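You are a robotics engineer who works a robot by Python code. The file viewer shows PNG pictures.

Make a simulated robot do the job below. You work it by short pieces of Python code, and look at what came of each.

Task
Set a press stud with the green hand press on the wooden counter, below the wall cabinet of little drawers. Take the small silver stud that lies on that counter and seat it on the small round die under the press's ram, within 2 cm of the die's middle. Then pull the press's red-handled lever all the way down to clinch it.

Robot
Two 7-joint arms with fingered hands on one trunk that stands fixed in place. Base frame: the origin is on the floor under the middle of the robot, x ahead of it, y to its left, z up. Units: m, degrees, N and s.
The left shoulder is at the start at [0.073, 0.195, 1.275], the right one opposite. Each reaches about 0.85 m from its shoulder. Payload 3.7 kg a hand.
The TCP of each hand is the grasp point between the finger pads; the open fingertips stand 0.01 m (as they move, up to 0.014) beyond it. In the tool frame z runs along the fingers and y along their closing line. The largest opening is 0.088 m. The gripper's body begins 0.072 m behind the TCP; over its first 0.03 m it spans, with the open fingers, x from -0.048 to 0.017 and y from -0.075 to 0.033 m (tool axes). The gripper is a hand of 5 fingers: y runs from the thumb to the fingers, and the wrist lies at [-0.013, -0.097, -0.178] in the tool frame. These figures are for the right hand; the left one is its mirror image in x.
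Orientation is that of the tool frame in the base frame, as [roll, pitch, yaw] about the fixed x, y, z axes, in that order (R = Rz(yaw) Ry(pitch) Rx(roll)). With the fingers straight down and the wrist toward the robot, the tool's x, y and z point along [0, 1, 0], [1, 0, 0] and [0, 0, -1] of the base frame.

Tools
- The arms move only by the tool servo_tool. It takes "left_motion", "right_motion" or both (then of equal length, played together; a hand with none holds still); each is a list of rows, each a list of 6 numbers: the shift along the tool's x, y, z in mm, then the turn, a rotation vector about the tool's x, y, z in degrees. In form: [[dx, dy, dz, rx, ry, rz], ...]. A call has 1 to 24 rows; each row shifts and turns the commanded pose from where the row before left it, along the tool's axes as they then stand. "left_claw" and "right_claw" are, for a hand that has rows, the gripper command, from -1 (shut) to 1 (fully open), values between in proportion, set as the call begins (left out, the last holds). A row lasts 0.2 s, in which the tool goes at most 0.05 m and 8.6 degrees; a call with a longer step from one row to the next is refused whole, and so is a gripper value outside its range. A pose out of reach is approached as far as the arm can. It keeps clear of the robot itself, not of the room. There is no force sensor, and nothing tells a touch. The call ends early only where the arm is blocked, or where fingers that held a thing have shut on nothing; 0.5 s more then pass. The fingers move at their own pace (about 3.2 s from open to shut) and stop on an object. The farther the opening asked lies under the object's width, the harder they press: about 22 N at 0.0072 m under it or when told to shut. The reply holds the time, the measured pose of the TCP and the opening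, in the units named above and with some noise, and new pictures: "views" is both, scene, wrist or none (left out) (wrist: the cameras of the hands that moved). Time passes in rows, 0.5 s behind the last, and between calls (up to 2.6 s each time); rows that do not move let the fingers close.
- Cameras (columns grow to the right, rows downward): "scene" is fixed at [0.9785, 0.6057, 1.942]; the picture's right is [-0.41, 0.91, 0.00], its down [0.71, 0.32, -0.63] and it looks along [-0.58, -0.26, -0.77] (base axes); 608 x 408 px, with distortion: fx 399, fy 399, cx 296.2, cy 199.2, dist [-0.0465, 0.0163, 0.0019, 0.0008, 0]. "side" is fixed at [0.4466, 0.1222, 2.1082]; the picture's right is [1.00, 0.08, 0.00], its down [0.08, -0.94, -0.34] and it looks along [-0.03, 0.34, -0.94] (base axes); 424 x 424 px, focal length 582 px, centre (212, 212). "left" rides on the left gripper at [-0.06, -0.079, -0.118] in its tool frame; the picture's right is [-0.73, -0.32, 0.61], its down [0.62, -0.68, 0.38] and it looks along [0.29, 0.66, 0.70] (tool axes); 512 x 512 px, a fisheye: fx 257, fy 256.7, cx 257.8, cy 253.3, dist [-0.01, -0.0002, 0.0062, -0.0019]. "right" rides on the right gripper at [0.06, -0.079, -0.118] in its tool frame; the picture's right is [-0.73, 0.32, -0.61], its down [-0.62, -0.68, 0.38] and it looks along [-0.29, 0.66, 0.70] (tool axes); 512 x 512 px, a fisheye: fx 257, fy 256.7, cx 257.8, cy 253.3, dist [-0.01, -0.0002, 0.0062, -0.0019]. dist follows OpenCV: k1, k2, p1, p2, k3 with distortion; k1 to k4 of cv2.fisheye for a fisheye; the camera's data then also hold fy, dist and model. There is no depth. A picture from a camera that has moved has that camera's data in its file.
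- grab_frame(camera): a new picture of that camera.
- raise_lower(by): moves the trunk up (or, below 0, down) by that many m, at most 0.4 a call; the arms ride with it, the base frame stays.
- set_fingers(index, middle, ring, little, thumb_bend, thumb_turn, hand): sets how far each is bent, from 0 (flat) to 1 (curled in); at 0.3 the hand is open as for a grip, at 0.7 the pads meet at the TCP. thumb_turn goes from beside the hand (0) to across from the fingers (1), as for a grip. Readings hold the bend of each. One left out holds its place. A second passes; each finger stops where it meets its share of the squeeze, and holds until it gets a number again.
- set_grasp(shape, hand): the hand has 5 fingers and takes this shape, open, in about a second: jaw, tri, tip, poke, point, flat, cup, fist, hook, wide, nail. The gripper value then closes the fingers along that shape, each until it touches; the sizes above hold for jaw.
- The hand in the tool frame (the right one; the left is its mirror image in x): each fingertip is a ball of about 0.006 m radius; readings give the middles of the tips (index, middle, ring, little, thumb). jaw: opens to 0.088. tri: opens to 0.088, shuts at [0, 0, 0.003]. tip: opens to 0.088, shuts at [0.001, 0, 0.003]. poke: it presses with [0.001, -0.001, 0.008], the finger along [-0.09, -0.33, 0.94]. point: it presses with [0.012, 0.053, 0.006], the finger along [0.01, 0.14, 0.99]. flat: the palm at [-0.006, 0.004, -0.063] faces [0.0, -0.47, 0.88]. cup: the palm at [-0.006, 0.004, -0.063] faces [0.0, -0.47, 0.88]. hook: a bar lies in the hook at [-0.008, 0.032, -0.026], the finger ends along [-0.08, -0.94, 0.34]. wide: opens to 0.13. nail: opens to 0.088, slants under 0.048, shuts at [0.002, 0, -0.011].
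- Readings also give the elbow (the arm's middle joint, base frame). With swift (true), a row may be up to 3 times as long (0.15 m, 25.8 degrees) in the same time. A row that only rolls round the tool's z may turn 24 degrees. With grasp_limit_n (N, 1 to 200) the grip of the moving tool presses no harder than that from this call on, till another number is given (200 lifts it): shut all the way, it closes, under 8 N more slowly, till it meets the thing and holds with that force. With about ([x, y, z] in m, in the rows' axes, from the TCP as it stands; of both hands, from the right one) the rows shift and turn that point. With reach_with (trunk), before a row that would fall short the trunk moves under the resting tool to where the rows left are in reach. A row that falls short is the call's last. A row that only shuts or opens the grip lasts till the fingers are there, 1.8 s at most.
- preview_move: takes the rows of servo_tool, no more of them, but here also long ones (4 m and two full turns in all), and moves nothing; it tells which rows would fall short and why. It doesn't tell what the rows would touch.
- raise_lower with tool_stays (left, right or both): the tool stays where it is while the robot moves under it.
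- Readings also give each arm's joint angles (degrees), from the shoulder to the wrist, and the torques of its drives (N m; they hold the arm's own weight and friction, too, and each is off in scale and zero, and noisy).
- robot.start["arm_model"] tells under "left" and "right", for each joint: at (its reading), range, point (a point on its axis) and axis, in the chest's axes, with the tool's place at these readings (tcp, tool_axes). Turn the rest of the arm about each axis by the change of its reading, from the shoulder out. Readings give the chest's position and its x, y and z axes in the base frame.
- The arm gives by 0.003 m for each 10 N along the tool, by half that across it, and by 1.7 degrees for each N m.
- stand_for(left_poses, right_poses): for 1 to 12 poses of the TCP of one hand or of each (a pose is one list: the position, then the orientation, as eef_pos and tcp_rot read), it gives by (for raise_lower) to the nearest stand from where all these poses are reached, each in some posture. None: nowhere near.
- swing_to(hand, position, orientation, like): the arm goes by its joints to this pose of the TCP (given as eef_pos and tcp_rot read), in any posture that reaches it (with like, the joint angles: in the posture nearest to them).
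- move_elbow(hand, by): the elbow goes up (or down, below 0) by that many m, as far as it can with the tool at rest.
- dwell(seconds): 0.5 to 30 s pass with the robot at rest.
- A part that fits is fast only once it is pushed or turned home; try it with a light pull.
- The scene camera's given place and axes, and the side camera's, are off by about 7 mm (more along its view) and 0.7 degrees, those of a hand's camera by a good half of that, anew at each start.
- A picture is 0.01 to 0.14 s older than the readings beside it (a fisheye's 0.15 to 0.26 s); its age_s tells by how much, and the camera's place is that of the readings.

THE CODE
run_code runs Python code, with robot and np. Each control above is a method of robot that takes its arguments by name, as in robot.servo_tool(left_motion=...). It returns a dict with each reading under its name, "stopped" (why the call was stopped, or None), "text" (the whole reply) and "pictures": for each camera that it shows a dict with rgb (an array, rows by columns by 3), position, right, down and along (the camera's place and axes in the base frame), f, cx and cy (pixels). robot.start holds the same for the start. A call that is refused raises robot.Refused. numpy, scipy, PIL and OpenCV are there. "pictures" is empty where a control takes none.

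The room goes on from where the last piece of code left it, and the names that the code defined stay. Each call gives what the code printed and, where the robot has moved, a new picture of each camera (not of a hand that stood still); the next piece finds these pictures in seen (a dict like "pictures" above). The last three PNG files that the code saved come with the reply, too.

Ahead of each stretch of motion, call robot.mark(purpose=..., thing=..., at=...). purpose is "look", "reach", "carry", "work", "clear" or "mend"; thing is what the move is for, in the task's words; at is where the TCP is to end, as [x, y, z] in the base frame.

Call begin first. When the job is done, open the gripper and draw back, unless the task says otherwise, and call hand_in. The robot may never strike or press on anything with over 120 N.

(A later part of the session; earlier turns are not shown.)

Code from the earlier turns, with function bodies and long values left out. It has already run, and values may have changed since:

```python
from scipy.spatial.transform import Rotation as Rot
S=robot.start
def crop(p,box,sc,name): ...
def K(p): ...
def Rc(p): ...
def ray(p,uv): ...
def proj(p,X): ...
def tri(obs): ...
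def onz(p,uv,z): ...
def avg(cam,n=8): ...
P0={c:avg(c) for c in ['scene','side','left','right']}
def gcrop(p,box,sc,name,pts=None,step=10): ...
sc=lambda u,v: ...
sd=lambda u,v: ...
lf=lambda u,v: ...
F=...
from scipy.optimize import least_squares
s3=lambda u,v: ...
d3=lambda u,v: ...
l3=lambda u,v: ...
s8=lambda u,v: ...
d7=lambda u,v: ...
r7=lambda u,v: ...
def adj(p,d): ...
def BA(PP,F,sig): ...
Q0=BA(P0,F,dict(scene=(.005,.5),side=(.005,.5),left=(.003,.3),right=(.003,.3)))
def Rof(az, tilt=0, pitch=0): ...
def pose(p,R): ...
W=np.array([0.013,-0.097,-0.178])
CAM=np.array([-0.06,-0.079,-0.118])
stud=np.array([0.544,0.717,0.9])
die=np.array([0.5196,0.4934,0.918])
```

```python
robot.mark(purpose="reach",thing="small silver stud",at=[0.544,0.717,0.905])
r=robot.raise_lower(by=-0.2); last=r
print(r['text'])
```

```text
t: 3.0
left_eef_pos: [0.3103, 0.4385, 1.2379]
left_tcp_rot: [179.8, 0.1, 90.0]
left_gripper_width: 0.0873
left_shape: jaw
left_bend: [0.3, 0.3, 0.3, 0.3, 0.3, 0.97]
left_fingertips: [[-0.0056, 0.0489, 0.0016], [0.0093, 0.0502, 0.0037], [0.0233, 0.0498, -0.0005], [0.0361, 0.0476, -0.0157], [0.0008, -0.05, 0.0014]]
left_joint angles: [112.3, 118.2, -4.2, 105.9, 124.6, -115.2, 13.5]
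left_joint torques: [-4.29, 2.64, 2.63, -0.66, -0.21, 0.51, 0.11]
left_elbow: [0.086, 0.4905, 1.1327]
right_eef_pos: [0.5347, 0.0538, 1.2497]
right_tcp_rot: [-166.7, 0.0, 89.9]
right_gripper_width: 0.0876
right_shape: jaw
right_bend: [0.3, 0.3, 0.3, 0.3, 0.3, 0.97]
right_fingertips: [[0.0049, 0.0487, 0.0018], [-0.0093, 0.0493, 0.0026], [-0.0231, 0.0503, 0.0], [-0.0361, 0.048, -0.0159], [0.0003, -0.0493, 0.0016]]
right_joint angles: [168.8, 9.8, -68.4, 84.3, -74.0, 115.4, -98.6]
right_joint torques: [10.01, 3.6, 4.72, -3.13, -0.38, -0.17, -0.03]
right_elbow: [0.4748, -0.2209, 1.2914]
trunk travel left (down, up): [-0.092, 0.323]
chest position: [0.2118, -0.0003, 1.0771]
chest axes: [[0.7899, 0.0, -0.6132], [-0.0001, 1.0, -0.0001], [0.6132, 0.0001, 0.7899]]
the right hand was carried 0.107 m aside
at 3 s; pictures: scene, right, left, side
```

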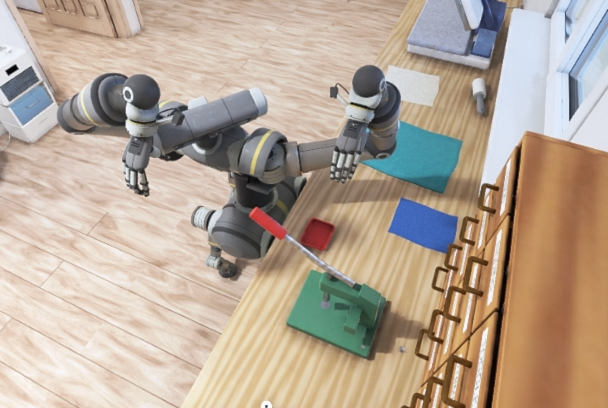

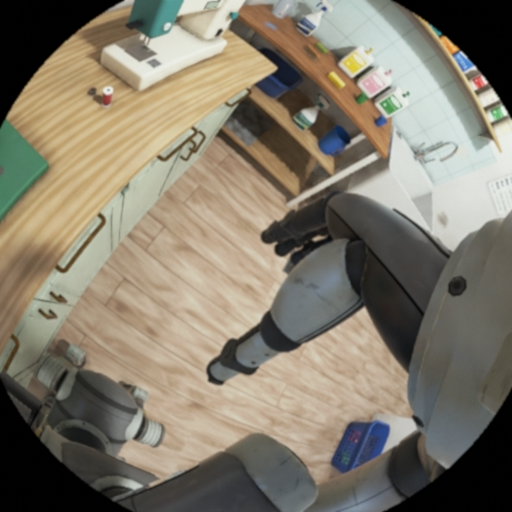

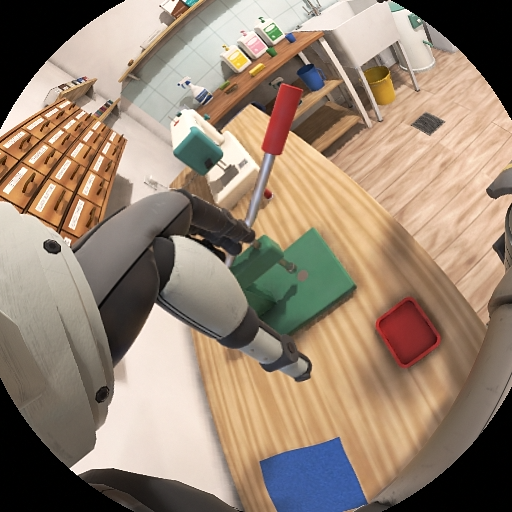

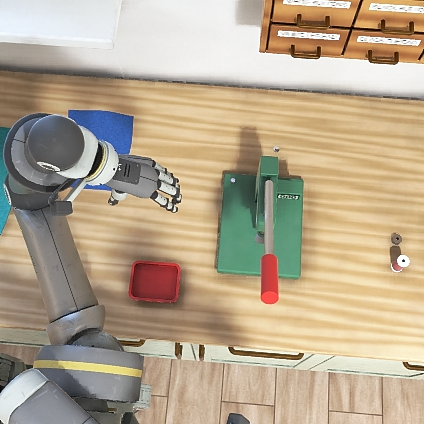

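```python
P1=avg('left',4)
r=robot.set_grasp(shape='nail',hand='left'); last=r
print(r['text'])
AM=S['arm_model']
def fk(q,st,hand='left'):
    m=AM[hand];R=np.eye(3);t=np.zeros(3);pts=[];axs=[]
    for i in range(7):
        p=np.array(m['point'][i]);a=np.array(m['axis'][i]);a=a/np.linalg.norm(a)
        pts.append(R@p+t);axs.append(R@a)
        Ri=Rot.from_rotvec(a*np.radians(q[i]-m['at'][i])).as_matrix()
        t=R@(p-Ri@p)+t;R=R@Ri
    C=np.array(st['chest axes']).T;c=np.array(st['chest position'])
    return C@(R@np.array(m['tcp'])+t)+c,Rot.from_matrix(C@R@np.array(m['tool_axes']).T),np.array(pts)@C.T+c,np.array(axs)@C.T
p,R,pts,_=fk(r['left_joint angles'],r);print(p,R.as_euler('xyz',degrees=True),pts)
```

```text
t: 3.9
left_eef_pos: [0.312, 0.4385, 1.2361]
left_tcp_rot: [179.9, 0.1, 90.0]
left_gripper_width: 0.0861
left_shape: nail
left_bend: [0.31, 0.92, 0.93, 0.92, 0.33, 0.97]
left_fingertips: [[0.0003, 0.0483, 0.0016], [0.0069, -0.0023, -0.038], [0.0211, -0.0058, -0.0444], [0.0306, -0.0076, -0.0473], [0.0008, -0.05, 0.0014]]
left_joint angles: [112.3, 118.2, -4.2, 105.9, 124.6, -115.3, 13.4]
left_joint torques: [-4.35, 3.21, 2.62, -0.64, -0.13, 0.45, 0.04]
left_elbow: [0.09, 0.4894, 1.1353]
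right_eef_pos: [0.5366, 0.0549, 1.2472]
right_tcp_rot: [-166.6, 0.0, 89.9]
right_gripper_width: 0.0876
right_shape: jaw
right_bend: [0.3, 0.3, 0.3, 0.3, 0.3, 0.97]
right_fingertips: [[0.0049, 0.0487, 0.0018], [-0.0093, 0.0493, 0.0026], [-0.0231, 0.0503, 0.0], [-0.0361, 0.048, -0.0159], [0.0003, -0.0493, 0.0016]]
right_joint angles: [168.7, 9.9, -68.4, 84.3, -74.0, 115.4, -98.6]
right_joint torques: [10.25, 3.33, 5.05, -3.13, -0.31, -0.14, -0.02]
right_elbow: [0.4774, -0.2251, 1.2917]
trunk travel left (down, up): [-0.092, 0.323]
chest position: [0.2136, 0.0002, 1.0763]
chest axes: [[0.7887, 0.0, -0.6148], [0.0, 1.0, 0.0], [0.6148, 0.0, 0.7887]]
[0.3109 0.4386 1.2364] [179.8295   0.0654  90.0518] [[0.2294 0.1252 1.064 ]
 [0.2294 0.1952 1.064 ]
 [0.1839 0.2832 1.0767]
 [0.0878 0.4896 1.1347]
 [0.121  0.4948 1.2318]
 [0.2135 0.4513 1.414 ]
 [0.2468 0.4513 1.3702]]
at 4 s; pictures: scene, side
```

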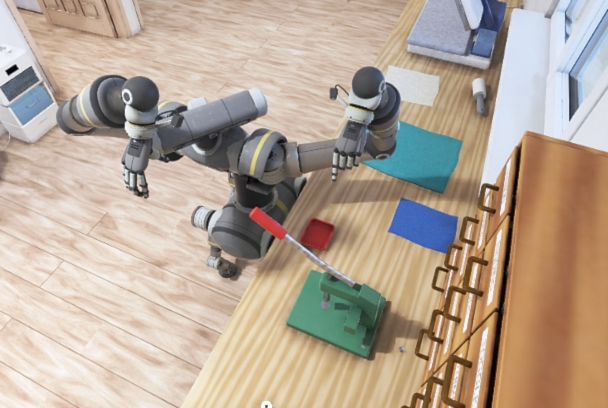

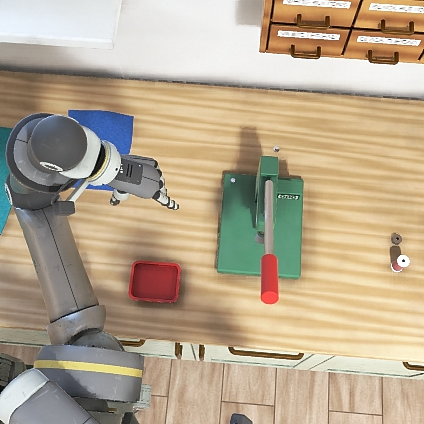

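```python
from scipy.spatial.transform import Slerp
from scipy.interpolate import PchipInterpolator, CubicSpline
def cur(st,hand='left'): return np.array(st[hand+'_eef_pos']),Rot.from_euler('xyz',st[hand+'_tcp_rot'],degrees=True)
def path(wps,n,ease=True):
    Ps=np.array([w[0] for w in wps],float);Rs=Rot.concatenate([w[1] for w in wps])
    d=[max(np.linalg.norm(Ps[i+1]-Ps[i]),0.2*(Rs[i].inv()*Rs[i+1]).magnitude(),1e-5) for i in range(len(wps)-1)]
    s=np.r_[0,np.cumsum(d)];s/=s[-1]
    f=PchipInterpolator(s,Ps);g=Slerp(s,Rs)
    u=np.linspace(0,1,n+1)
    if ease: u=0.4*u+0.6*(3*u**2-2*u**3)
    return [(f(x),g(min(x,1))) for x in u]
def rows(ps):
    return [list(map(float,np.r_[a[1].inv().apply(b[0]-a[0])*1000,(a[1].inv()*b[1]).as_rotvec(degrees=True)])) for a,b in zip(ps[:-1],ps[1:])]
def ik(q,st,p,R,hand='left'):
    q=np.array(q,float);rg=np.array(AM[hand]['range'])
    for it in range(100):
        a,B,pts,axs=fk(q,st,hand)
        e=np.r_[p-a,0.2*(R*B.inv()).as_rotvec()]
        if np.linalg.norm(e)<1e-4:break
        J=np.r_[np.cross(axs,a-pts).T,0.2*axs.T]
        q=np.clip(q+np.degrees(J.T@np.linalg.solve(J@J.T+1e-4*np.eye(6),e))*.7,rg[:,0],rg[:,1])
    return q,np.linalg.norm(e),pts
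def sim(ps,st,hand='left',q=None,every=2):
    q=st[hand+'_joint angles'] if q is None else q
    for i,(p,R) in enumerate(ps):
        q,e,pts=ik(q,st,p,R,hand)
        if i%every==0 or i==len(ps)-1: print(i,p.round(3),q.round(0),round(e,4),'elb',pts[3].round(3),'wr',pts[5].round(3),'cam',(p+R.apply(CAM)).round(3))
    return q
Rg=Rof(15,20)
ps=path([cur(last),([0.41,0.665,1.06],Rof(10,13)),([0.535,0.717,0.955],Rg)],16)
q=sim(ps,last)
print(robot.preview_move(left_motion=rows(ps))['text'])
g=robot.grab_frame(camera='left')['pictures']['left'];gcrop(g,(130,150,380,420),4,'a.png',step=20)
```

```text
0 [0.312 0.438 1.236] [ 112.  118.   -4.  106.  125. -115.   13.] 0.0001 elb [0.087 0.489 1.135] wr [0.215 0.451 1.414] cam [0.233 0.379 1.354]
2 [0.316 0.475 1.216] [ 120.  118.  -15.  104.  120. -115.    8.] 0.0001 elb [0.087 0.494 1.113] wr [0.218 0.49  1.393] cam [0.238 0.416 1.335]
4 [0.327 0.526 1.184] [ 128.  118.  -29.  100.  114. -113.    1.] 0.0001 elb [0.088 0.497 1.09 ] wr [0.228 0.546 1.36 ] cam [0.251 0.471 1.305]
6 [0.349 0.582 1.144] [ 132.  118.  -42.   93.  109. -107.   -7.] 0.0001 elb [0.091 0.499 1.076] wr [0.249 0.607 1.318] cam [0.274 0.53  1.268]
8 [0.38  0.632 1.099] [ 134.  116.  -53.   85.  106. -100.  -13.] 0.0001 elb [0.105 0.505 1.07 ] wr [0.277 0.662 1.272] cam [0.307 0.584 1.226]
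10 [0.415 0.669 1.054] [134. 112. -62.  77. 106. -92. -17.] 0.0001 elb [0.126 0.513 1.067] wr [0.31  0.704 1.224] cam [0.343 0.625 1.183]
12 [0.459 0.695 1.012] [134. 107. -71.  68. 108. -85. -19.] 0.0001 elb [0.158 0.522 1.066] wr [0.351 0.734 1.179] cam [0.387 0.654 1.142]
14 [0.504 0.71  0.977] [134. 101. -77.  59. 111. -79. -22.] 0.0001 elb [0.196 0.528 1.067] wr [0.393 0.753 1.142] cam [0.432 0.672 1.108]
16 [0.535 0.717 0.955] [133.  96. -81.  52. 115. -75. -24.] 0.0 elb [0.226 0.529 1.068] wr [0.423 0.762 1.118] cam [0.463 0.681 1.086]
every row is in reach
left fingertips at the last pose, as now bent (base frame): [[0.581, 0.729, 0.953], [0.527, 0.735, 0.988], [0.52, 0.749, 0.989], [0.515, 0.759, 0.989], [0.487, 0.704, 0.954]]
at 4 s; pictures: scene, side, a.png
```

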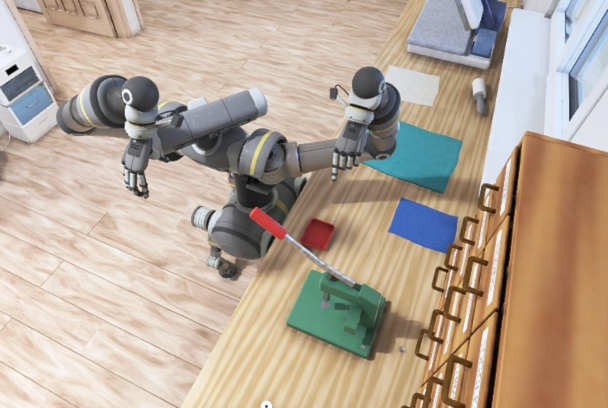

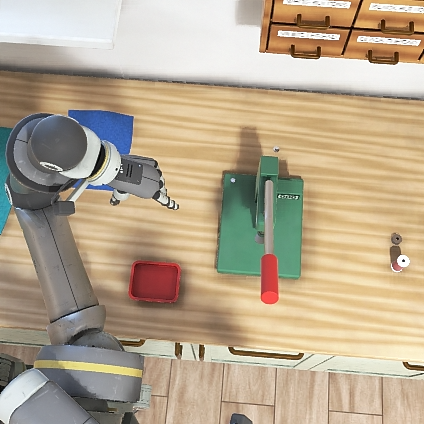

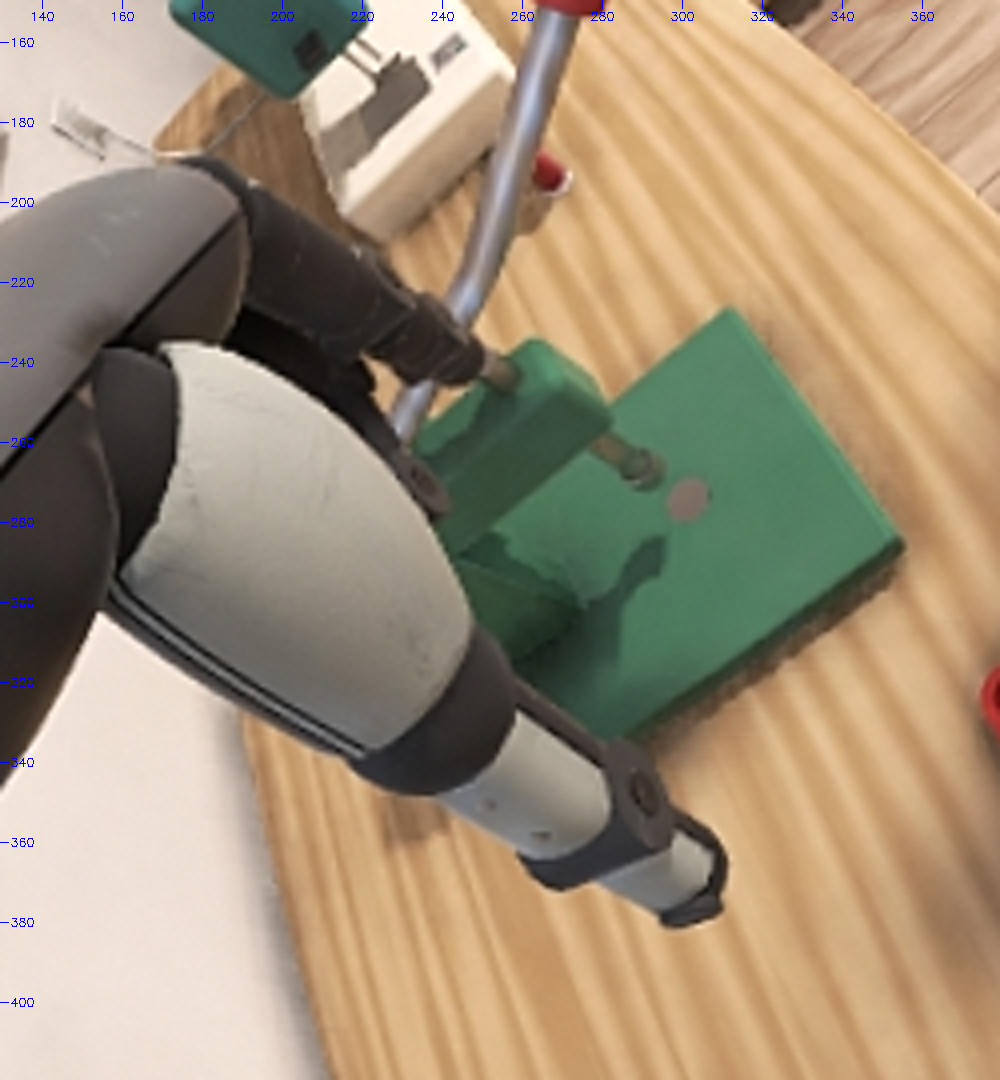

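```python
def show(r,h='left'):
    print('stopped',r['stopped'],'t',r['t'])
    for k in ['eef_pos','tcp_rot','gripper_width','bend','fingertips','joint angles','joint torques','elbow']: print(k,np.array(r[h+'_'+k]).tolist())
    print('chest',r['chest position'])
    print(r['text'].split('chest axes')[-1].split('\n')[1:])
P1=avg('left',4)
robot.mark(purpose="reach",thing="small silver stud",at=[0.535,0.717,0.955])
last=robot.servo_tool(left_motion=rows(ps),left_claw=-0.36);cmd=ps[-1]
show(last)
P2=avg('left',6)
gcrop(P2,(220,220,380,380),6,'a.png',pts=proj(P2,stud))
```

```text
stopped None t 7.6
eef_pos [0.5349, 0.7136, 0.9546]
tcp_rot [-179.9, 19.9, 104.9]
gripper_width 0.0275
bend [0.68, 0.93, 0.95, 0.96, 0.5, 1.0]
fingertips [[-0.0023, 0.0187, -0.01], [0.0069, -0.0033, -0.0392], [0.0197, -0.0057, -0.0475], [0.0297, -0.0066, -0.0523], [-0.0011, -0.0214, -0.0106]]
joint angles [116.7, 96.5, -69.3, 53.2, 118.6, -73.4, -24.3]
joint torques [3.45, 3.16, 6.67, 1.08, 0.25, 0.31, 0.01]
elbow [0.2233, 0.5277, 1.074]
chest [0.2138, 0.0001, 1.0761]
[]
at 8 s; pictures: scene, left, side, a.png
```

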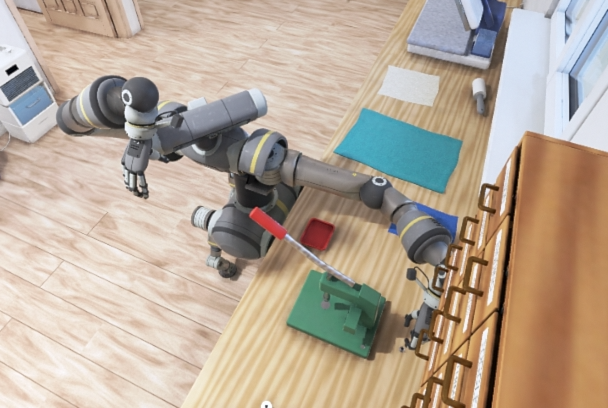

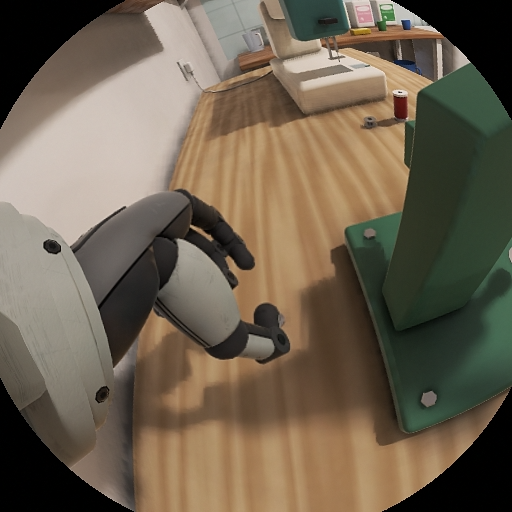

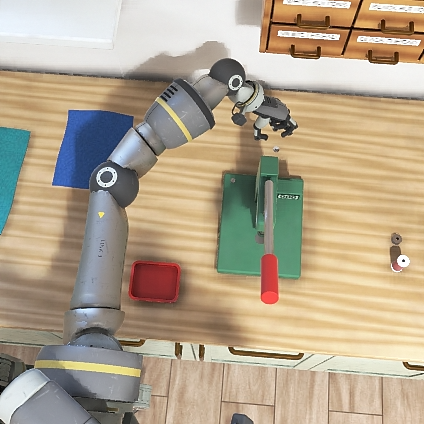

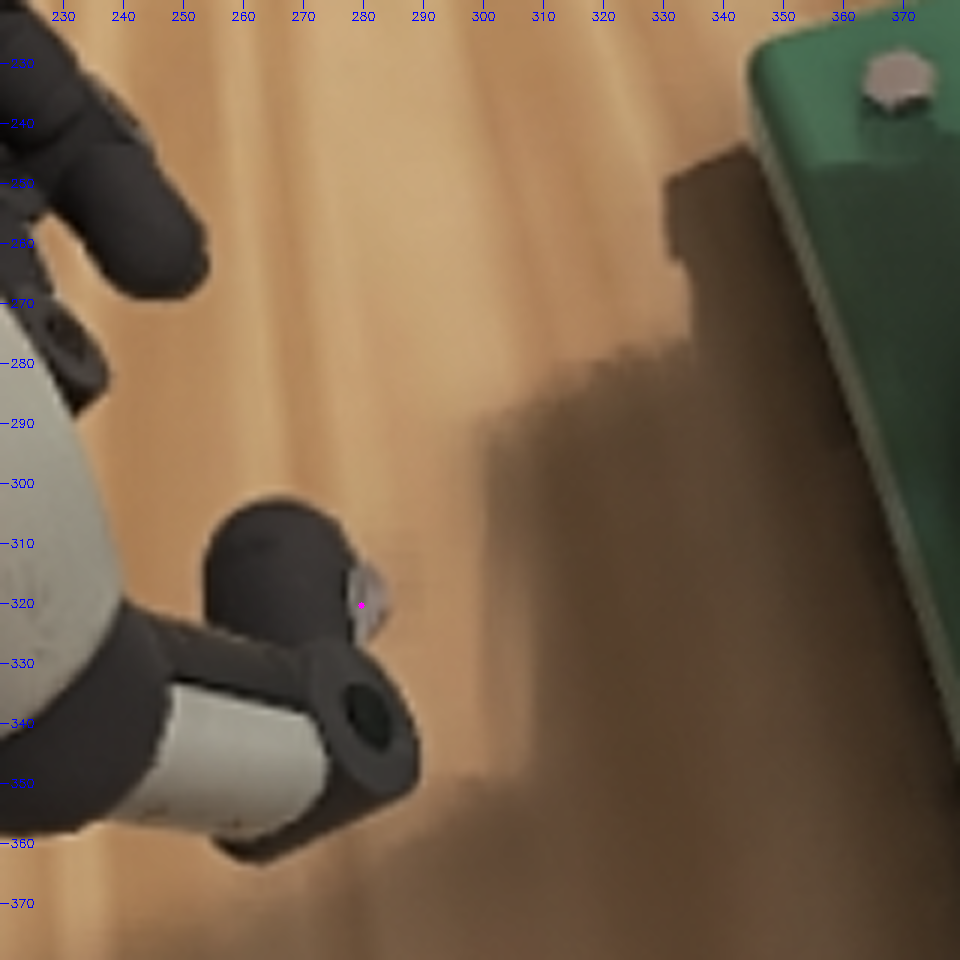

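```python
def tips(st,h='left'):
    p,R=cur(st,h);return p+R.apply(np.array(st[h+'_fingertips']))
st2=last
def bright(p,g=0.7):
    q=dict(p);q['rgb']=(255*(p['rgb']/255.)**g).astype(np.uint8);return q
gcrop(bright(P2),(220,230,310,350),9,'a.png',pts=proj(P2,tips(last)))
gcrop(bright(P2),(330,50,512,450),3,'b.png',step=20)
gcrop(P1,(230,70,450,380),4,'c.png',step=20)
print(tips(last))
```

```text
[[0.5527 0.7196 0.9648]
 [0.5267 0.7319 0.9891]
 [0.5206 0.7457 0.9926]
 [0.5169 0.7561 0.9937]
 [0.5136 0.7106 0.965 ]]
at 8 s; pictures: a.png, b.png, c.png
```

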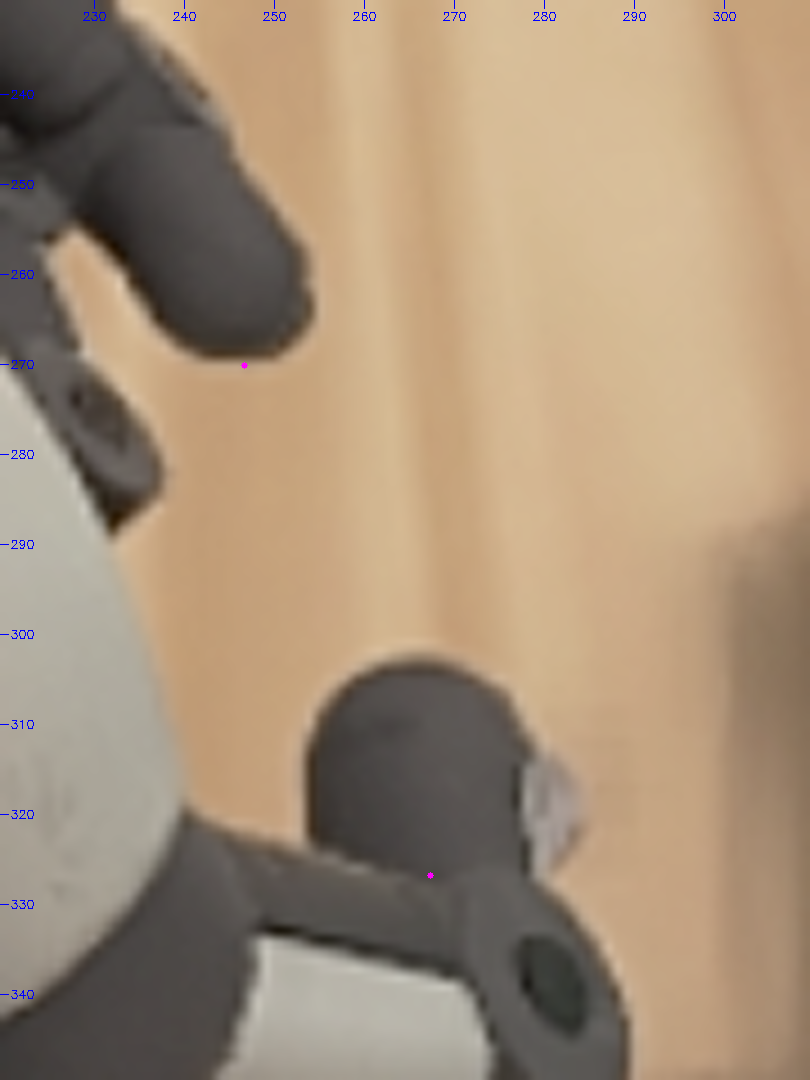

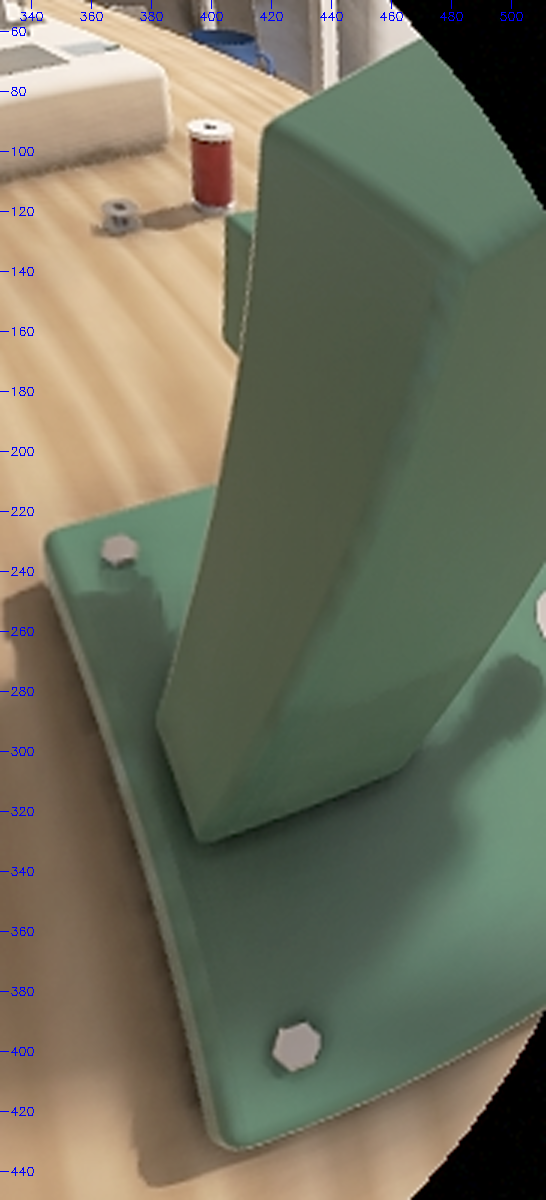

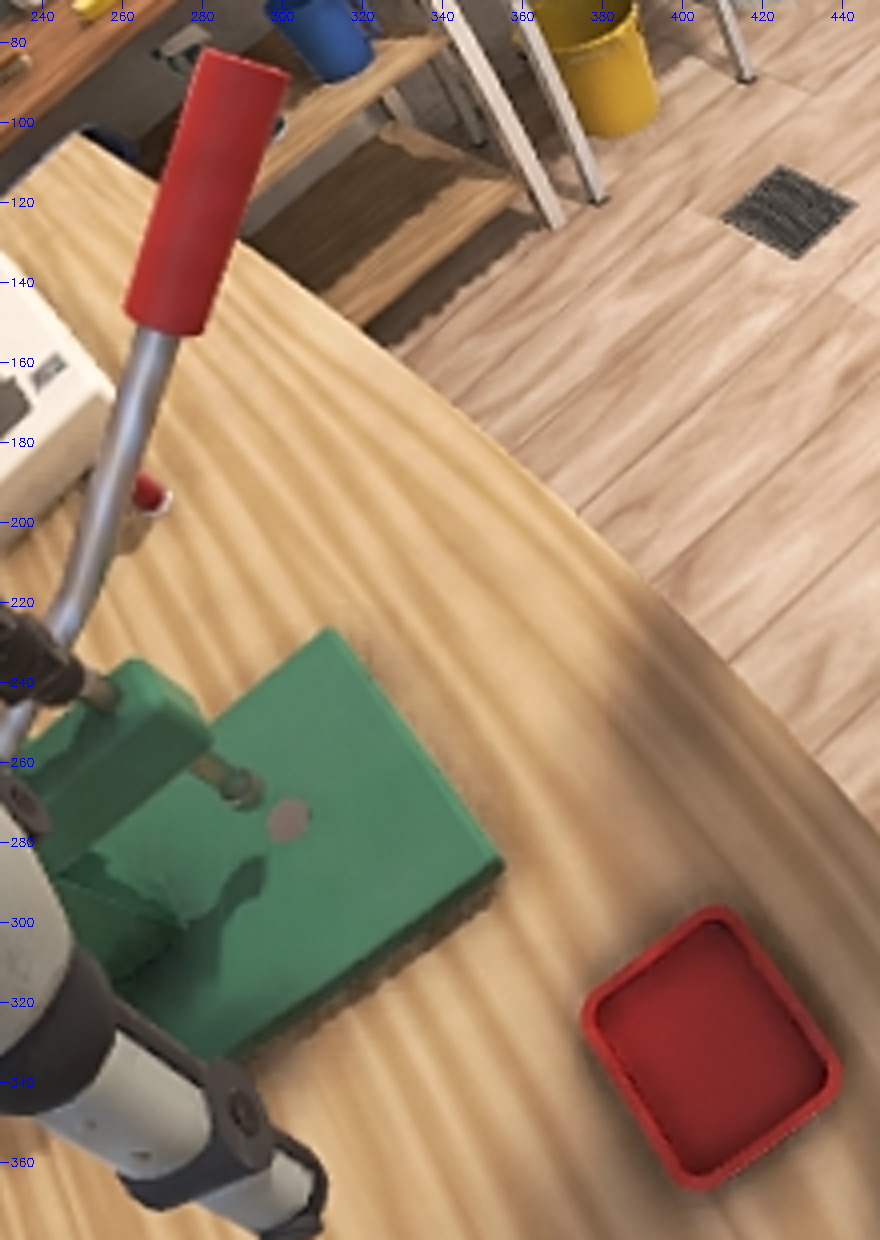

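```python
D2=avg('side',8);S2=avg('scene',8)
def withrgb(p,q): r=dict(p);r['rgb']=q['rgb'];return r
T2=tips(st2)
print(proj(Q0['side'],T2[[0,4]]),proj(Q0['scene'],T2[[0,4]]))
gcrop(bright(D2),(240,100,310,165),14,'a.png',pts=proj(Q0['side'],T2[[0,4]]),step=5)
gcrop(bright(S2),(385,305,440,365),14,'b.png',pts=proj(Q0['scene'],T2[[0,4]]),step=5)
T0=tips(S)
gcrop(bright(P0['left']),(200,210,330,400),6,'c.png',pts=proj(P0['left'],T0))
print(proj(P0['left'],T0))
```

```text
[[282.6404 134.4686]
 [264.5909 136.7701]] [[407.134  342.666 ]
 [407.5095 327.0127]]
[[246.4954 242.0083]
 [233.4353 254.8855]
 [216.8573 264.7864]
 [191.0898 270.2338]
 [295.5463 377.4101]]
at 8 s; pictures: a.png, b.png, c.png
```

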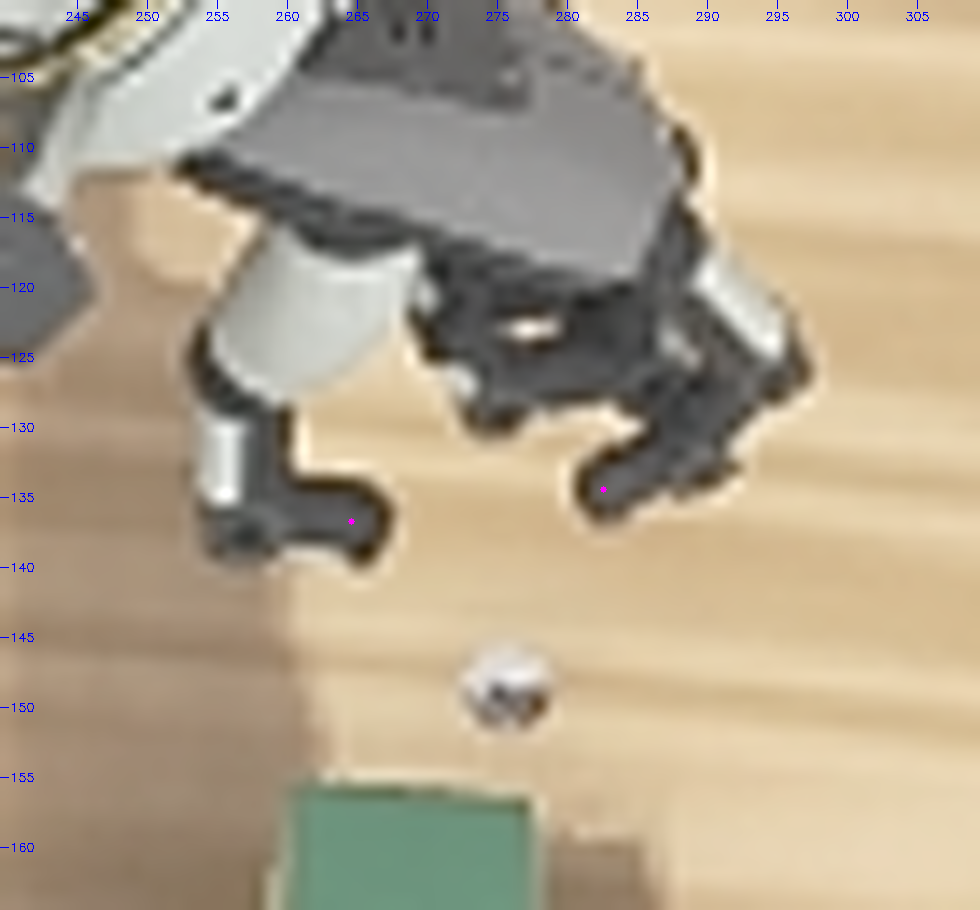

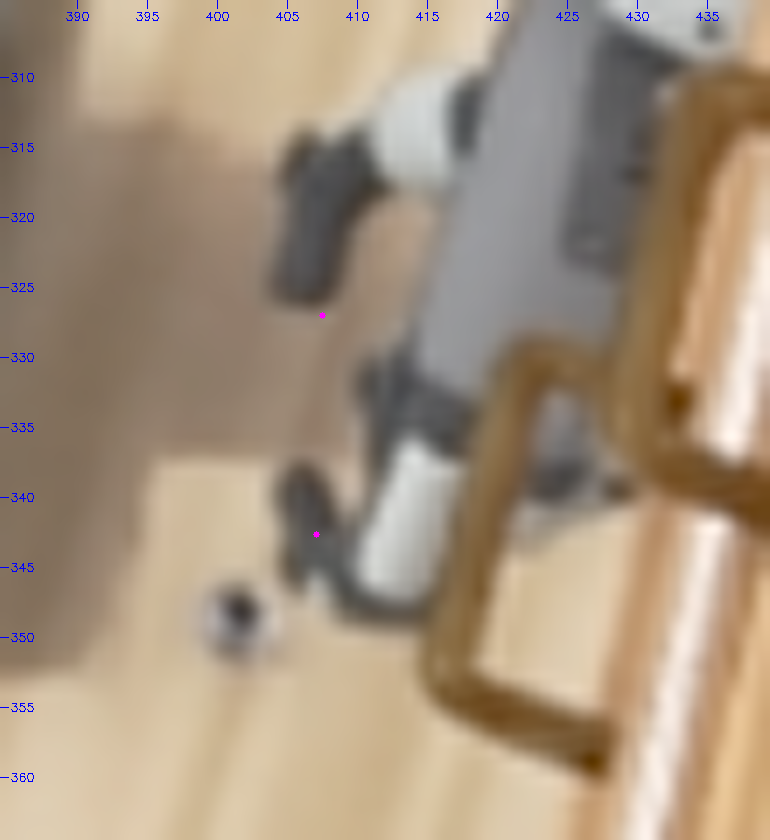

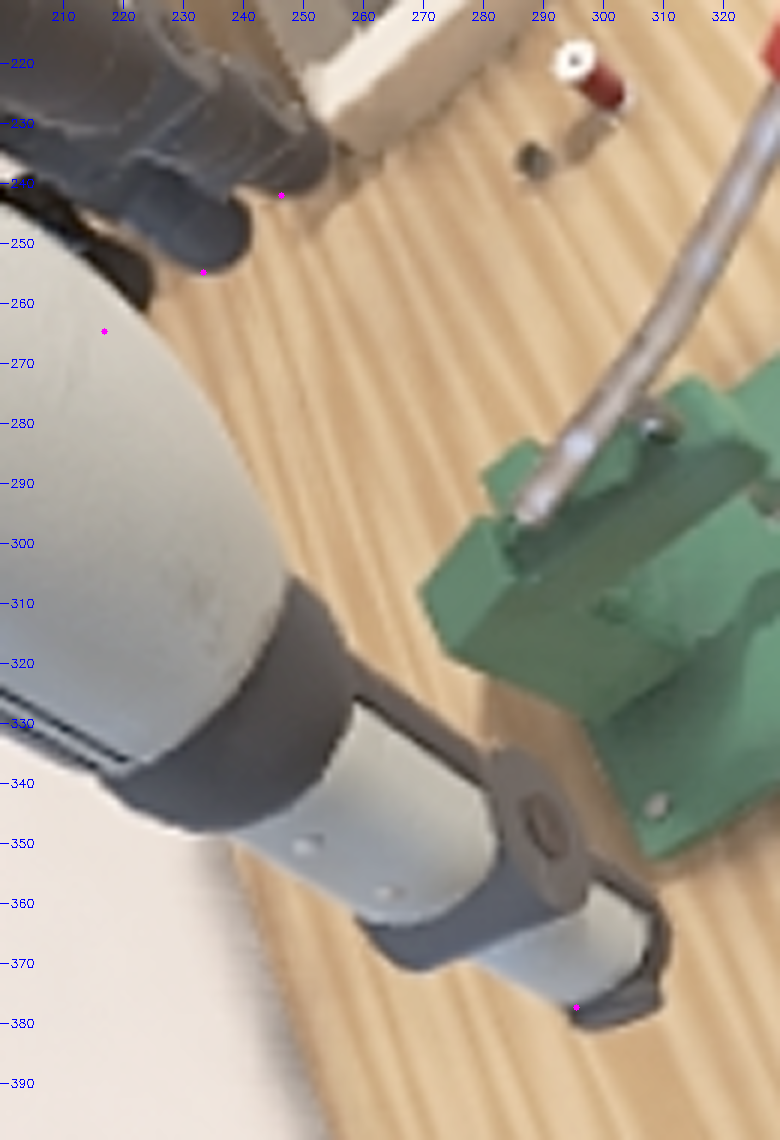

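```python
gcrop(bright(P0['side'],.9),(75,115,185,175),10,'a.png',pts=proj(Q0['side'],T0),step=5)
gcrop(bright(P0['scene'],.9),(325,80,380,130),14,'b.png',pts=proj(Q0['scene'],T0),step=5)
T0r=tips(S,'right')
gcrop(bright(P0['right']),(190,210,320,400),6,'c.png',pts=proj(P0['right'],T0r))
print(proj(Q0['side'],T0),proj(Q0['scene'],T0))
```

```text
[[164.642  154.9417]
 [167.0603 145.2341]
 [167.6905 133.9773]
 [166.1635 119.3047]
 [ 88.5702 144.6561]] [[339.7614 113.1362]
 [346.523  116.3166]
 [353.5333 116.3836]
 [361.0673 111.2547]
 [358.3473  87.176 ]]
at 8 s; pictures: a.png, b.png, c.png
```

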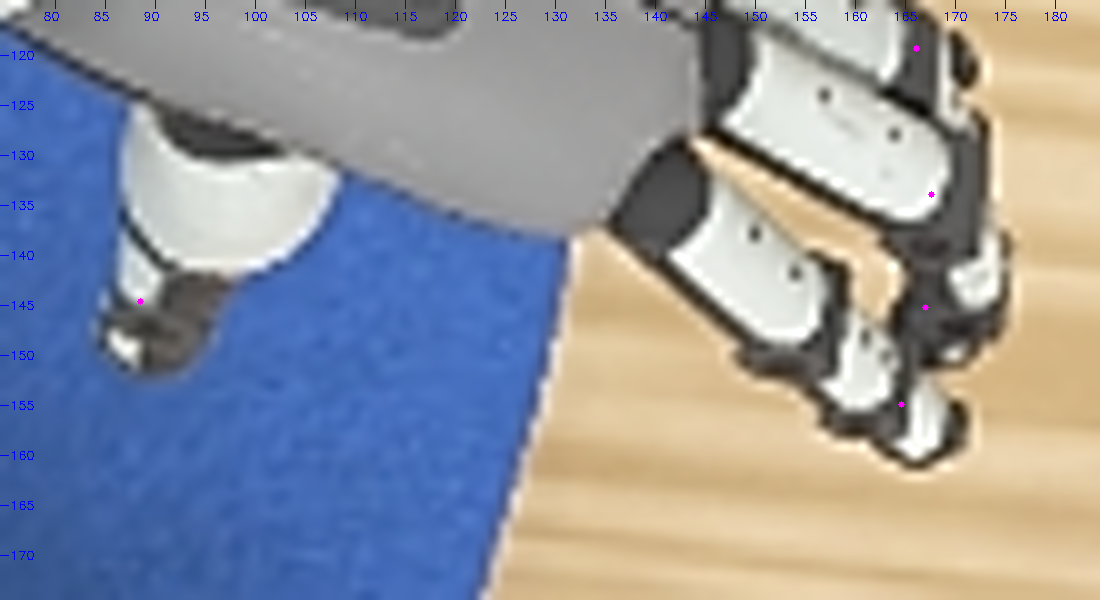

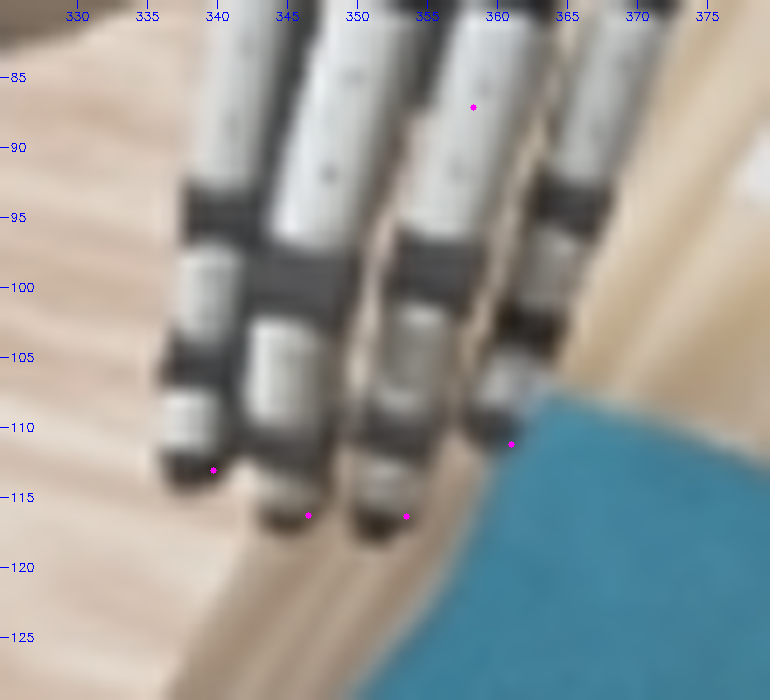

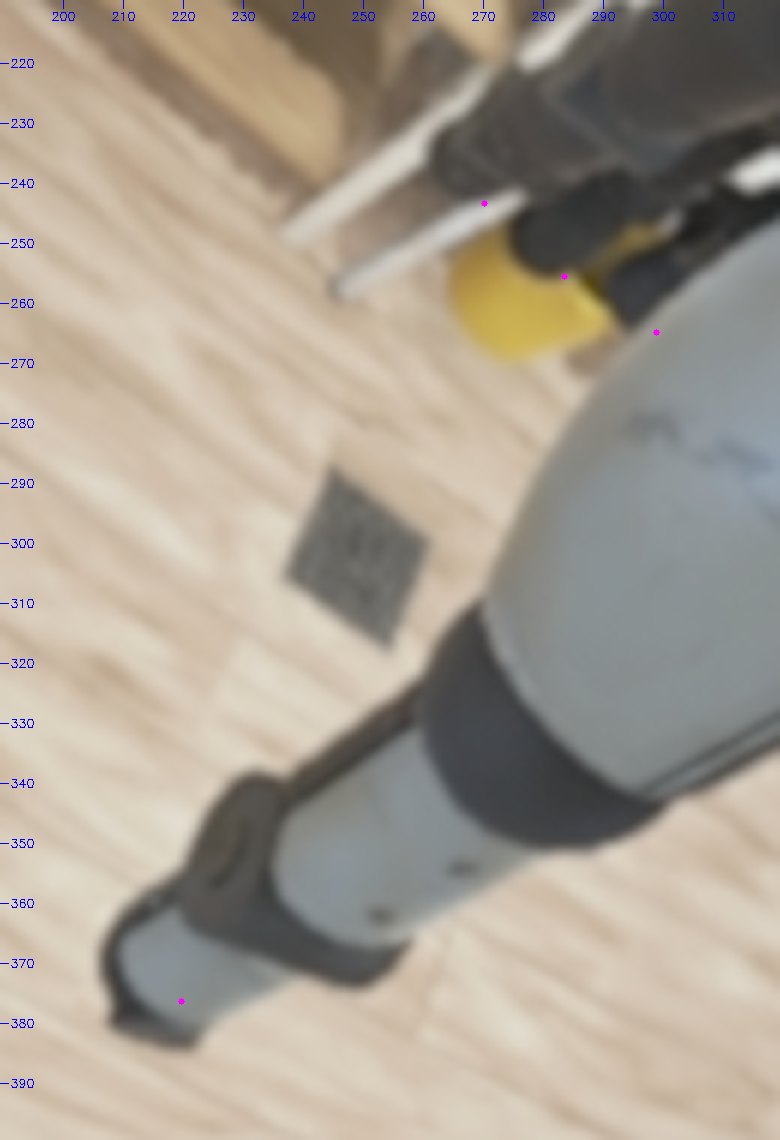

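```python
def px(box,sc): return lambda u,v:(box[0]+u/sc-.5,box[1]+v/sc-.5)
V={'scene':(P0['scene'],'scene'),'side':(P0['side'],'side'),'left':(P0['left'],'L'),'right':(P0['right'],'R'),'L1':(P1,'L'),'L2':(P2,'L')}
a1=px((230,70),4);a2=px((330,50),3)
F['die']['L1']=a1(288,820);F['handle_end']['L1']=a1(247,62);F['handle_start']['L1']=a1(164,320);F['front_x+']['L1']=a1(330,628)
F['ram_bot']['L1']=a1(247,793)
F['bolt-']['L2']=a2(297,1046);F['bolt+']=dict(L2=a2(119,549),scene=s8(663,773))
F['spool']['L2']=a2(210,128);F['bobbin']['L2']=a2(120,214)
F['col_back_x+']['L2']=a2(266,128);F['col_back_x-']['L2']=a2(474,262)
F['stud']['L2']=(276.5,320.3)
for n in ['front_x+','front_x-','back_x-','back_x+','head_front_top_x+']: F.pop(n,None)
T1=None
KN=[(T2[0],'L2',(245.3,260.5),1.2),(T2[4],'L2',(265.7,314.3),1.5),(T0[1],'left',(233.8,247.3),1.2),(T0[0],'left',(247,234.3),1.2),
    (T2[0],'side',(282.8,134.3),.5),(T2[4],'side',(264.8,136.5),.5),(T2[0],'scene',(406,339.6),.5),(T2[4],'scene',(406.2,324.4),.5),
    (T0[0],'scene',(338.2,112),.7),(T0[1],'scene',(345.2,115),.7),(T0[2],'scene',(351.7,115.7),.7),(T0[3],'scene',(359.8,109.5),.7),
    (T0[0],'side',(165.5,156.5),1.2),(T0r[1],'right',(281.7,248.3),1.2),(T0r[0],'right',(268,235.3),1.2)]
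def adjc(p,d):
    q=dict(p);C=Rc(p);C2=C@Rot.from_rotvec(d[3:]).as_matrix()
    q['position']=p['position']+C@d[:3];q['right'],q['down'],q['along']=C2.T
    return q
def BA2(V,F,KN,out=True):
    G=['scene','side','L','R'];sig=dict(scene=(.006,.6),side=(.006,.6),L=(.0035,.35),R=(.0035,.35))
    names=list(F);hv=[v for v in V if V[v][1] in 'LR']
    X0=np.array([tri([(V[c][0],uv) for c,uv in F[n].items()])[0] for n in names])
    def cams(x):
        Q={v:adjc(p,x[6*G.index(g):6*G.index(g)+6]) for v,(p,g) in V.items()}
        for i,v in enumerate(hv):Q[v]=adjc(Q[v],x[24+6*i:30+6*i])
        return Q
    n0=24+6*len(hv)
    def res(x):
        Q=cams(x);X=x[n0:].reshape(-1,3);r=[]
        for j,n in enumerate(names):
            for c,uv in F[n].items():
                s=0.5+(0.001 if n.startswith('col') else 0.0002)*Q[c]['f']/np.linalg.norm(X0[j]-Q[c]['position'])
                r+=list((proj(Q[c],X[j])[0]-uv)/s)
        for Xk,c,uv,s in KN: r+=list((proj(Q[c],Xk)[0]-uv)/s)
        for i,c in enumerate(G): r+=list(x[6*i:6*i+3]/sig[c][0]/np.array([1,1,1.5]))+list(x[6*i+3:6*i+6]/np.radians(sig[c][1]))
        for i,v in enumerate(hv): r+=list(x[24+6*i:27+6*i]/.0005)+list(x[27+6*i:30+6*i]/np.radians(.1))
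        return np.array(r)
    s=least_squares(res,np.r_[np.zeros(n0),X0.ravel()],loss='soft_l1',x_scale=0.01)
    Q=cams(s.x);off={c:s.x[6*i:6*i+6] for i,c in enumerate(G)};X=dict(zip(names,s.x[n0:].reshape(-1,3)))
    if out:
        for c in G: print(c,off[c][:3],np.degrees(off[c][3:]))
        for n in names: print(n,X[n],[(c,(proj(Q[c],X[n])[0]-uv).round(1).tolist()) for c,uv in F[n].items()])
        for Xk,c,uv,s_ in KN: print(c,(proj(Q[c],Xk)[0]-uv).round(1))
    return Q,off,X
Q,OFF,X=BA2(V,F,KN)
print(P2['position'],cur(st2)[0]+cur(st2)[1].apply(CAM))
print(robot.grab_frame(camera='left')['text'])
```

```text
scene [ 0.0049  0.0036 -0.0034] [-0.0473  0.3668  0.4571]
side [ 0.0003 -0.0006 -0.0098] [-0.1946 -0.0512  0.1468]
L [-0.0001  0.0057 -0.0021] [0.0379 0.2693 0.108 ]
R [0.0007 0.0049 0.0002] [-0.0992  0.2015  0.194 ]
stud [0.5452 0.7232 0.8835] [('scene', [-0.4, -0.1]), ('side', [0.1, 0.1]), ('L2', [-0.3, 0.1])]
die [0.5193 0.4957 0.9057] [('scene', [-0.1, -0.1]), ('side', [0.2, -0.5]), ('left', [0.2, 0.0]), ('right', [0.0, -0.0]), ('L1', [0.2, -0.0])]
handle_end [0.5192 0.3024 1.227 ] [('scene', [-0.1, 0.2]), ('side', [-0.1, -0.1]), ('left', [-0.0, 0.2]), ('right', [-0.1, -0.3]), ('L1', [0.2, -0.3])]
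handle_start [0.5194 0.3767 1.1766] [('scene', [0.4, 0.3]), ('side', [-0.1, 0.3]), ('left', [0.2, 0.0]), ('L1', [-0.3, -0.2])]
lever_root [0.5189 0.559  1.0757] [('scene', [0.1, 0.1]), ('side', [-0.3, 0.6]), ('left', [-0.6, -0.1])]
blue1 [0.0396 0.5904 0.8869] [('scene', [0.1, -0.0]), ('side', [-0.2, 0.1]), ('left', [-0.1, -0.3])]
blue2 [0.1956 0.5872 0.8821] [('scene', [-0.2, 0.1]), ('side', [-0.3, -0.1]), ('left', [-0.1, -0.1])]
blue3 [0.045  0.7862 0.8846] [('scene', [0.1, -0.1]), ('left', [0.1, -0.1])]
spool [0.8194 0.4641 0.9303] [('side', [0.2, -0.2]), ('left', [-0.2, 0.1]), ('right', [0.1, 0.2]), ('L2', [0.2, 0.0])]
bobbin [0.8188 0.5243 0.8888] [('side', [-0.0, 0.2]), ('left', [-0.1, 0.4]), ('right', [0.1, -0.2]), ('L2', [0.0, -0.0])]
bolt- [0.45   0.6264 0.9087] [('side', [0.0, -0.1]), ('left', [0.1, 0.1]), ('L2', [0.0, -0.0])]
cab_corner [0.4798 0.7292 1.2507] [('side', [-0.1, -0.1]), ('left', [0.1, -0.1])]
col_back_x- [0.5021 0.6242 1.0501] [('scene', [-0.1, -0.6]), ('side', [-0.0, 0.0]), ('left', [0.5, 0.2]), ('L2', [-1.8, -0.5])]
col_back_x+ [0.5364 0.6247 1.0494] [('scene', [0.1, -0.1]), ('side', [0.0, 0.2]), ('left', [0.1, -0.0]), ('L2', [-0.3, -0.1])]
col_front_x+ [0.5353 0.5785 1.0672] [('scene', [0.1, 0.1]), ('side', [-0.4, 0.3]), ('left', [-0.3, -0.1])]
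col_front_x- [0.5028 0.5785 1.0673] [('scene', [-0.1, 0.0]), ('side', [-0.1, -0.1])]
ram_bot [0.5198 0.496  0.9463] [('scene', [-0.1, -0.3]), ('side', [1.0, -0.8]), ('left', [-0.1, 0.0]), ('right', [-0.0, 0.1]), ('L1', [0.6, 0.1])]
bolt+ [0.5896 0.6265 0.9099] [('L2', [0.0, -0.0]), ('scene', [0.1, 0.0])]
L2 [0.3 0.1]
L2 [0.4 0.8]
left [-0.4 -0. ]
left [-0.6 -0.1]
side [-0.   0.1]
side [0.  0.2]
scene [-0.1  0.3]
scene [ 0.1 -0. ]
scene [ 0.2 -0.2]
scene [-0.1 -0. ]
scene [ 0.4 -0.7]
scene [-0.3  0.4]
side [ 0.6 -0.6]
right [-0.1 -0. ]
right [0.1 0.6]
[0.4628 0.6788 1.0857] [0.4629 0.6777 1.0861]
taken
at 8 s; pictures: none, as the robot has not moved
```

```python
Qb,OFFb,Xb=BA2(V,F,[],False);print(Xb['stud'],Xb['die'],OFFb)
Qb,OFFb,Xb=BA2(V,F,[k for k in KN if k[1] in('scene','side')],False);print(Xb['stud'],Xb['die'],OFFb)
```

```text
[0.5485 0.7232 0.8869] [0.5233 0.4959 0.9078] {'scene': array([ 0.0028,  0.0035, -0.0036, -0.0032,  0.0063,  0.0041]), 'side': array([ 0.0014,  0.002 , -0.0113, -0.0012,  0.0014, -0.0012]), 'L': array([-0.0003,  0.0016, -0.0009, -0.0006,  0.0006,  0.0008]), 'R': array([ 0.002 ,  0.0011,  0.0022, -0.    ,  0.0041,  0.0017])}
[0.5458 0.723  0.8847] [0.52   0.4957 0.9066] {'scene': array([ 0.0061,  0.0033, -0.0038, -0.0012,  0.0049,  0.0075]), 'side': array([ 0.0004, -0.0009, -0.0095, -0.0037, -0.0005,  0.0006]), 'L': array([ 0.0001,  0.0045, -0.002 , -0.0002,  0.0031,  0.001 ]), 'R': array([ 0.0006,  0.0022,  0.0006, -0.0015,  0.0041,  0.0004])}
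at 8 s; pictures: none, as the robot has not moved
```

```python
def handpose(p):
    # tool pose from averaged camera data
    R=Rot.from_matrix(Rc(p)@CT.T);return p['position']-R.apply(CAMm),R
CT=Rot.from_matrix([cur(S)[1].as_matrix().T@Rc(S['pictures']['left']),cur(st2)[1].as_matrix().T@Rc(seen['left']) if 'left' in seen else cur(S)[1].as_matrix().T@Rc(S['pictures']['left'])]).mean().as_matrix()
CAMm=cur(S)[1].inv().apply(S['pictures']['left']['position']-cur(S)[0]);print(CAMm,CT.T)
p0,R0=handpose(P2);print(p0,R0.as_euler('xyz',degrees=True))
stud=X['stud'].copy();die=X['die'].copy()
mid=np.mean(np.array(last['left_fingertips'])[[0,4]],0)
tgt=np.array([stud[0],stud[1],0.902])-Rg.apply(mid)+Rg.apply([0,-0.003,0])
ps=path([(p0,R0),(tgt,Rg)],6)
robot.mark(purpose="reach",thing="small silver stud",at=tgt.tolist())
last=robot.servo_tool(left_motion=rows(ps));show(last);print(tgt)
st3=last;P3=avg('left',8);D3=avg('side',6);S3=avg('scene',6)
print(handpose(P3)[0])
L3=adjc(P3,OFF['L'])
gcrop(bright(P3),(215,235,315,350),9,'a.png',pts=proj(L3,np.r_[tips(last)[[0,4]],[stud]]),step=5)
gcrop(bright(D3),(240,110,310,165),14,'b.png',pts=proj(Q['side'],np.r_[tips(last)[[0,4]],[stud]]),step=5)
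gcrop(bright(S3),(380,310,435,370),14,'c.png',pts=proj(Q['scene'],np.r_[tips(last)[[0,4]],[stud]]),step=5)
```

```text
[-0.0596 -0.0787 -0.1177] [[-0.7254 -0.3231  0.6078]
 [ 0.6238 -0.6819  0.3819]
 [ 0.2911  0.6562  0.6962]]
[0.5348 0.7144 0.9548] [179.9991  19.9327 104.8999]
stopped None t 9.2
eef_pos [0.5431, 0.7233, 0.8925]
tcp_rot [-179.9, 19.8, 104.9]
gripper_width 0.0275
bend [0.68, 0.93, 0.95, 0.96, 0.5, 1.0]
fingertips [[-0.0023, 0.0187, -0.01], [0.0069, -0.0033, -0.0392], [0.0197, -0.0057, -0.0475], [0.0297, -0.0066, -0.0523], [-0.0011, -0.0214, -0.0106]]
joint angles [111.9, 94.2, -78.4, 48.7, 130.1, -65.6, -32.7]
joint torques [4.66, 5.3, 6.41, 0.3, 0.35, 0.11, 0.0]
elbow [0.2394, 0.5266, 1.0677]
chest [0.2139, 0.0002, 1.076]
[]
[0.5441 0.721  0.8917]
[0.5436 0.7238 0.8932]
at 9 s; pictures: scene, left, side, a.png, b.png, c.png
```

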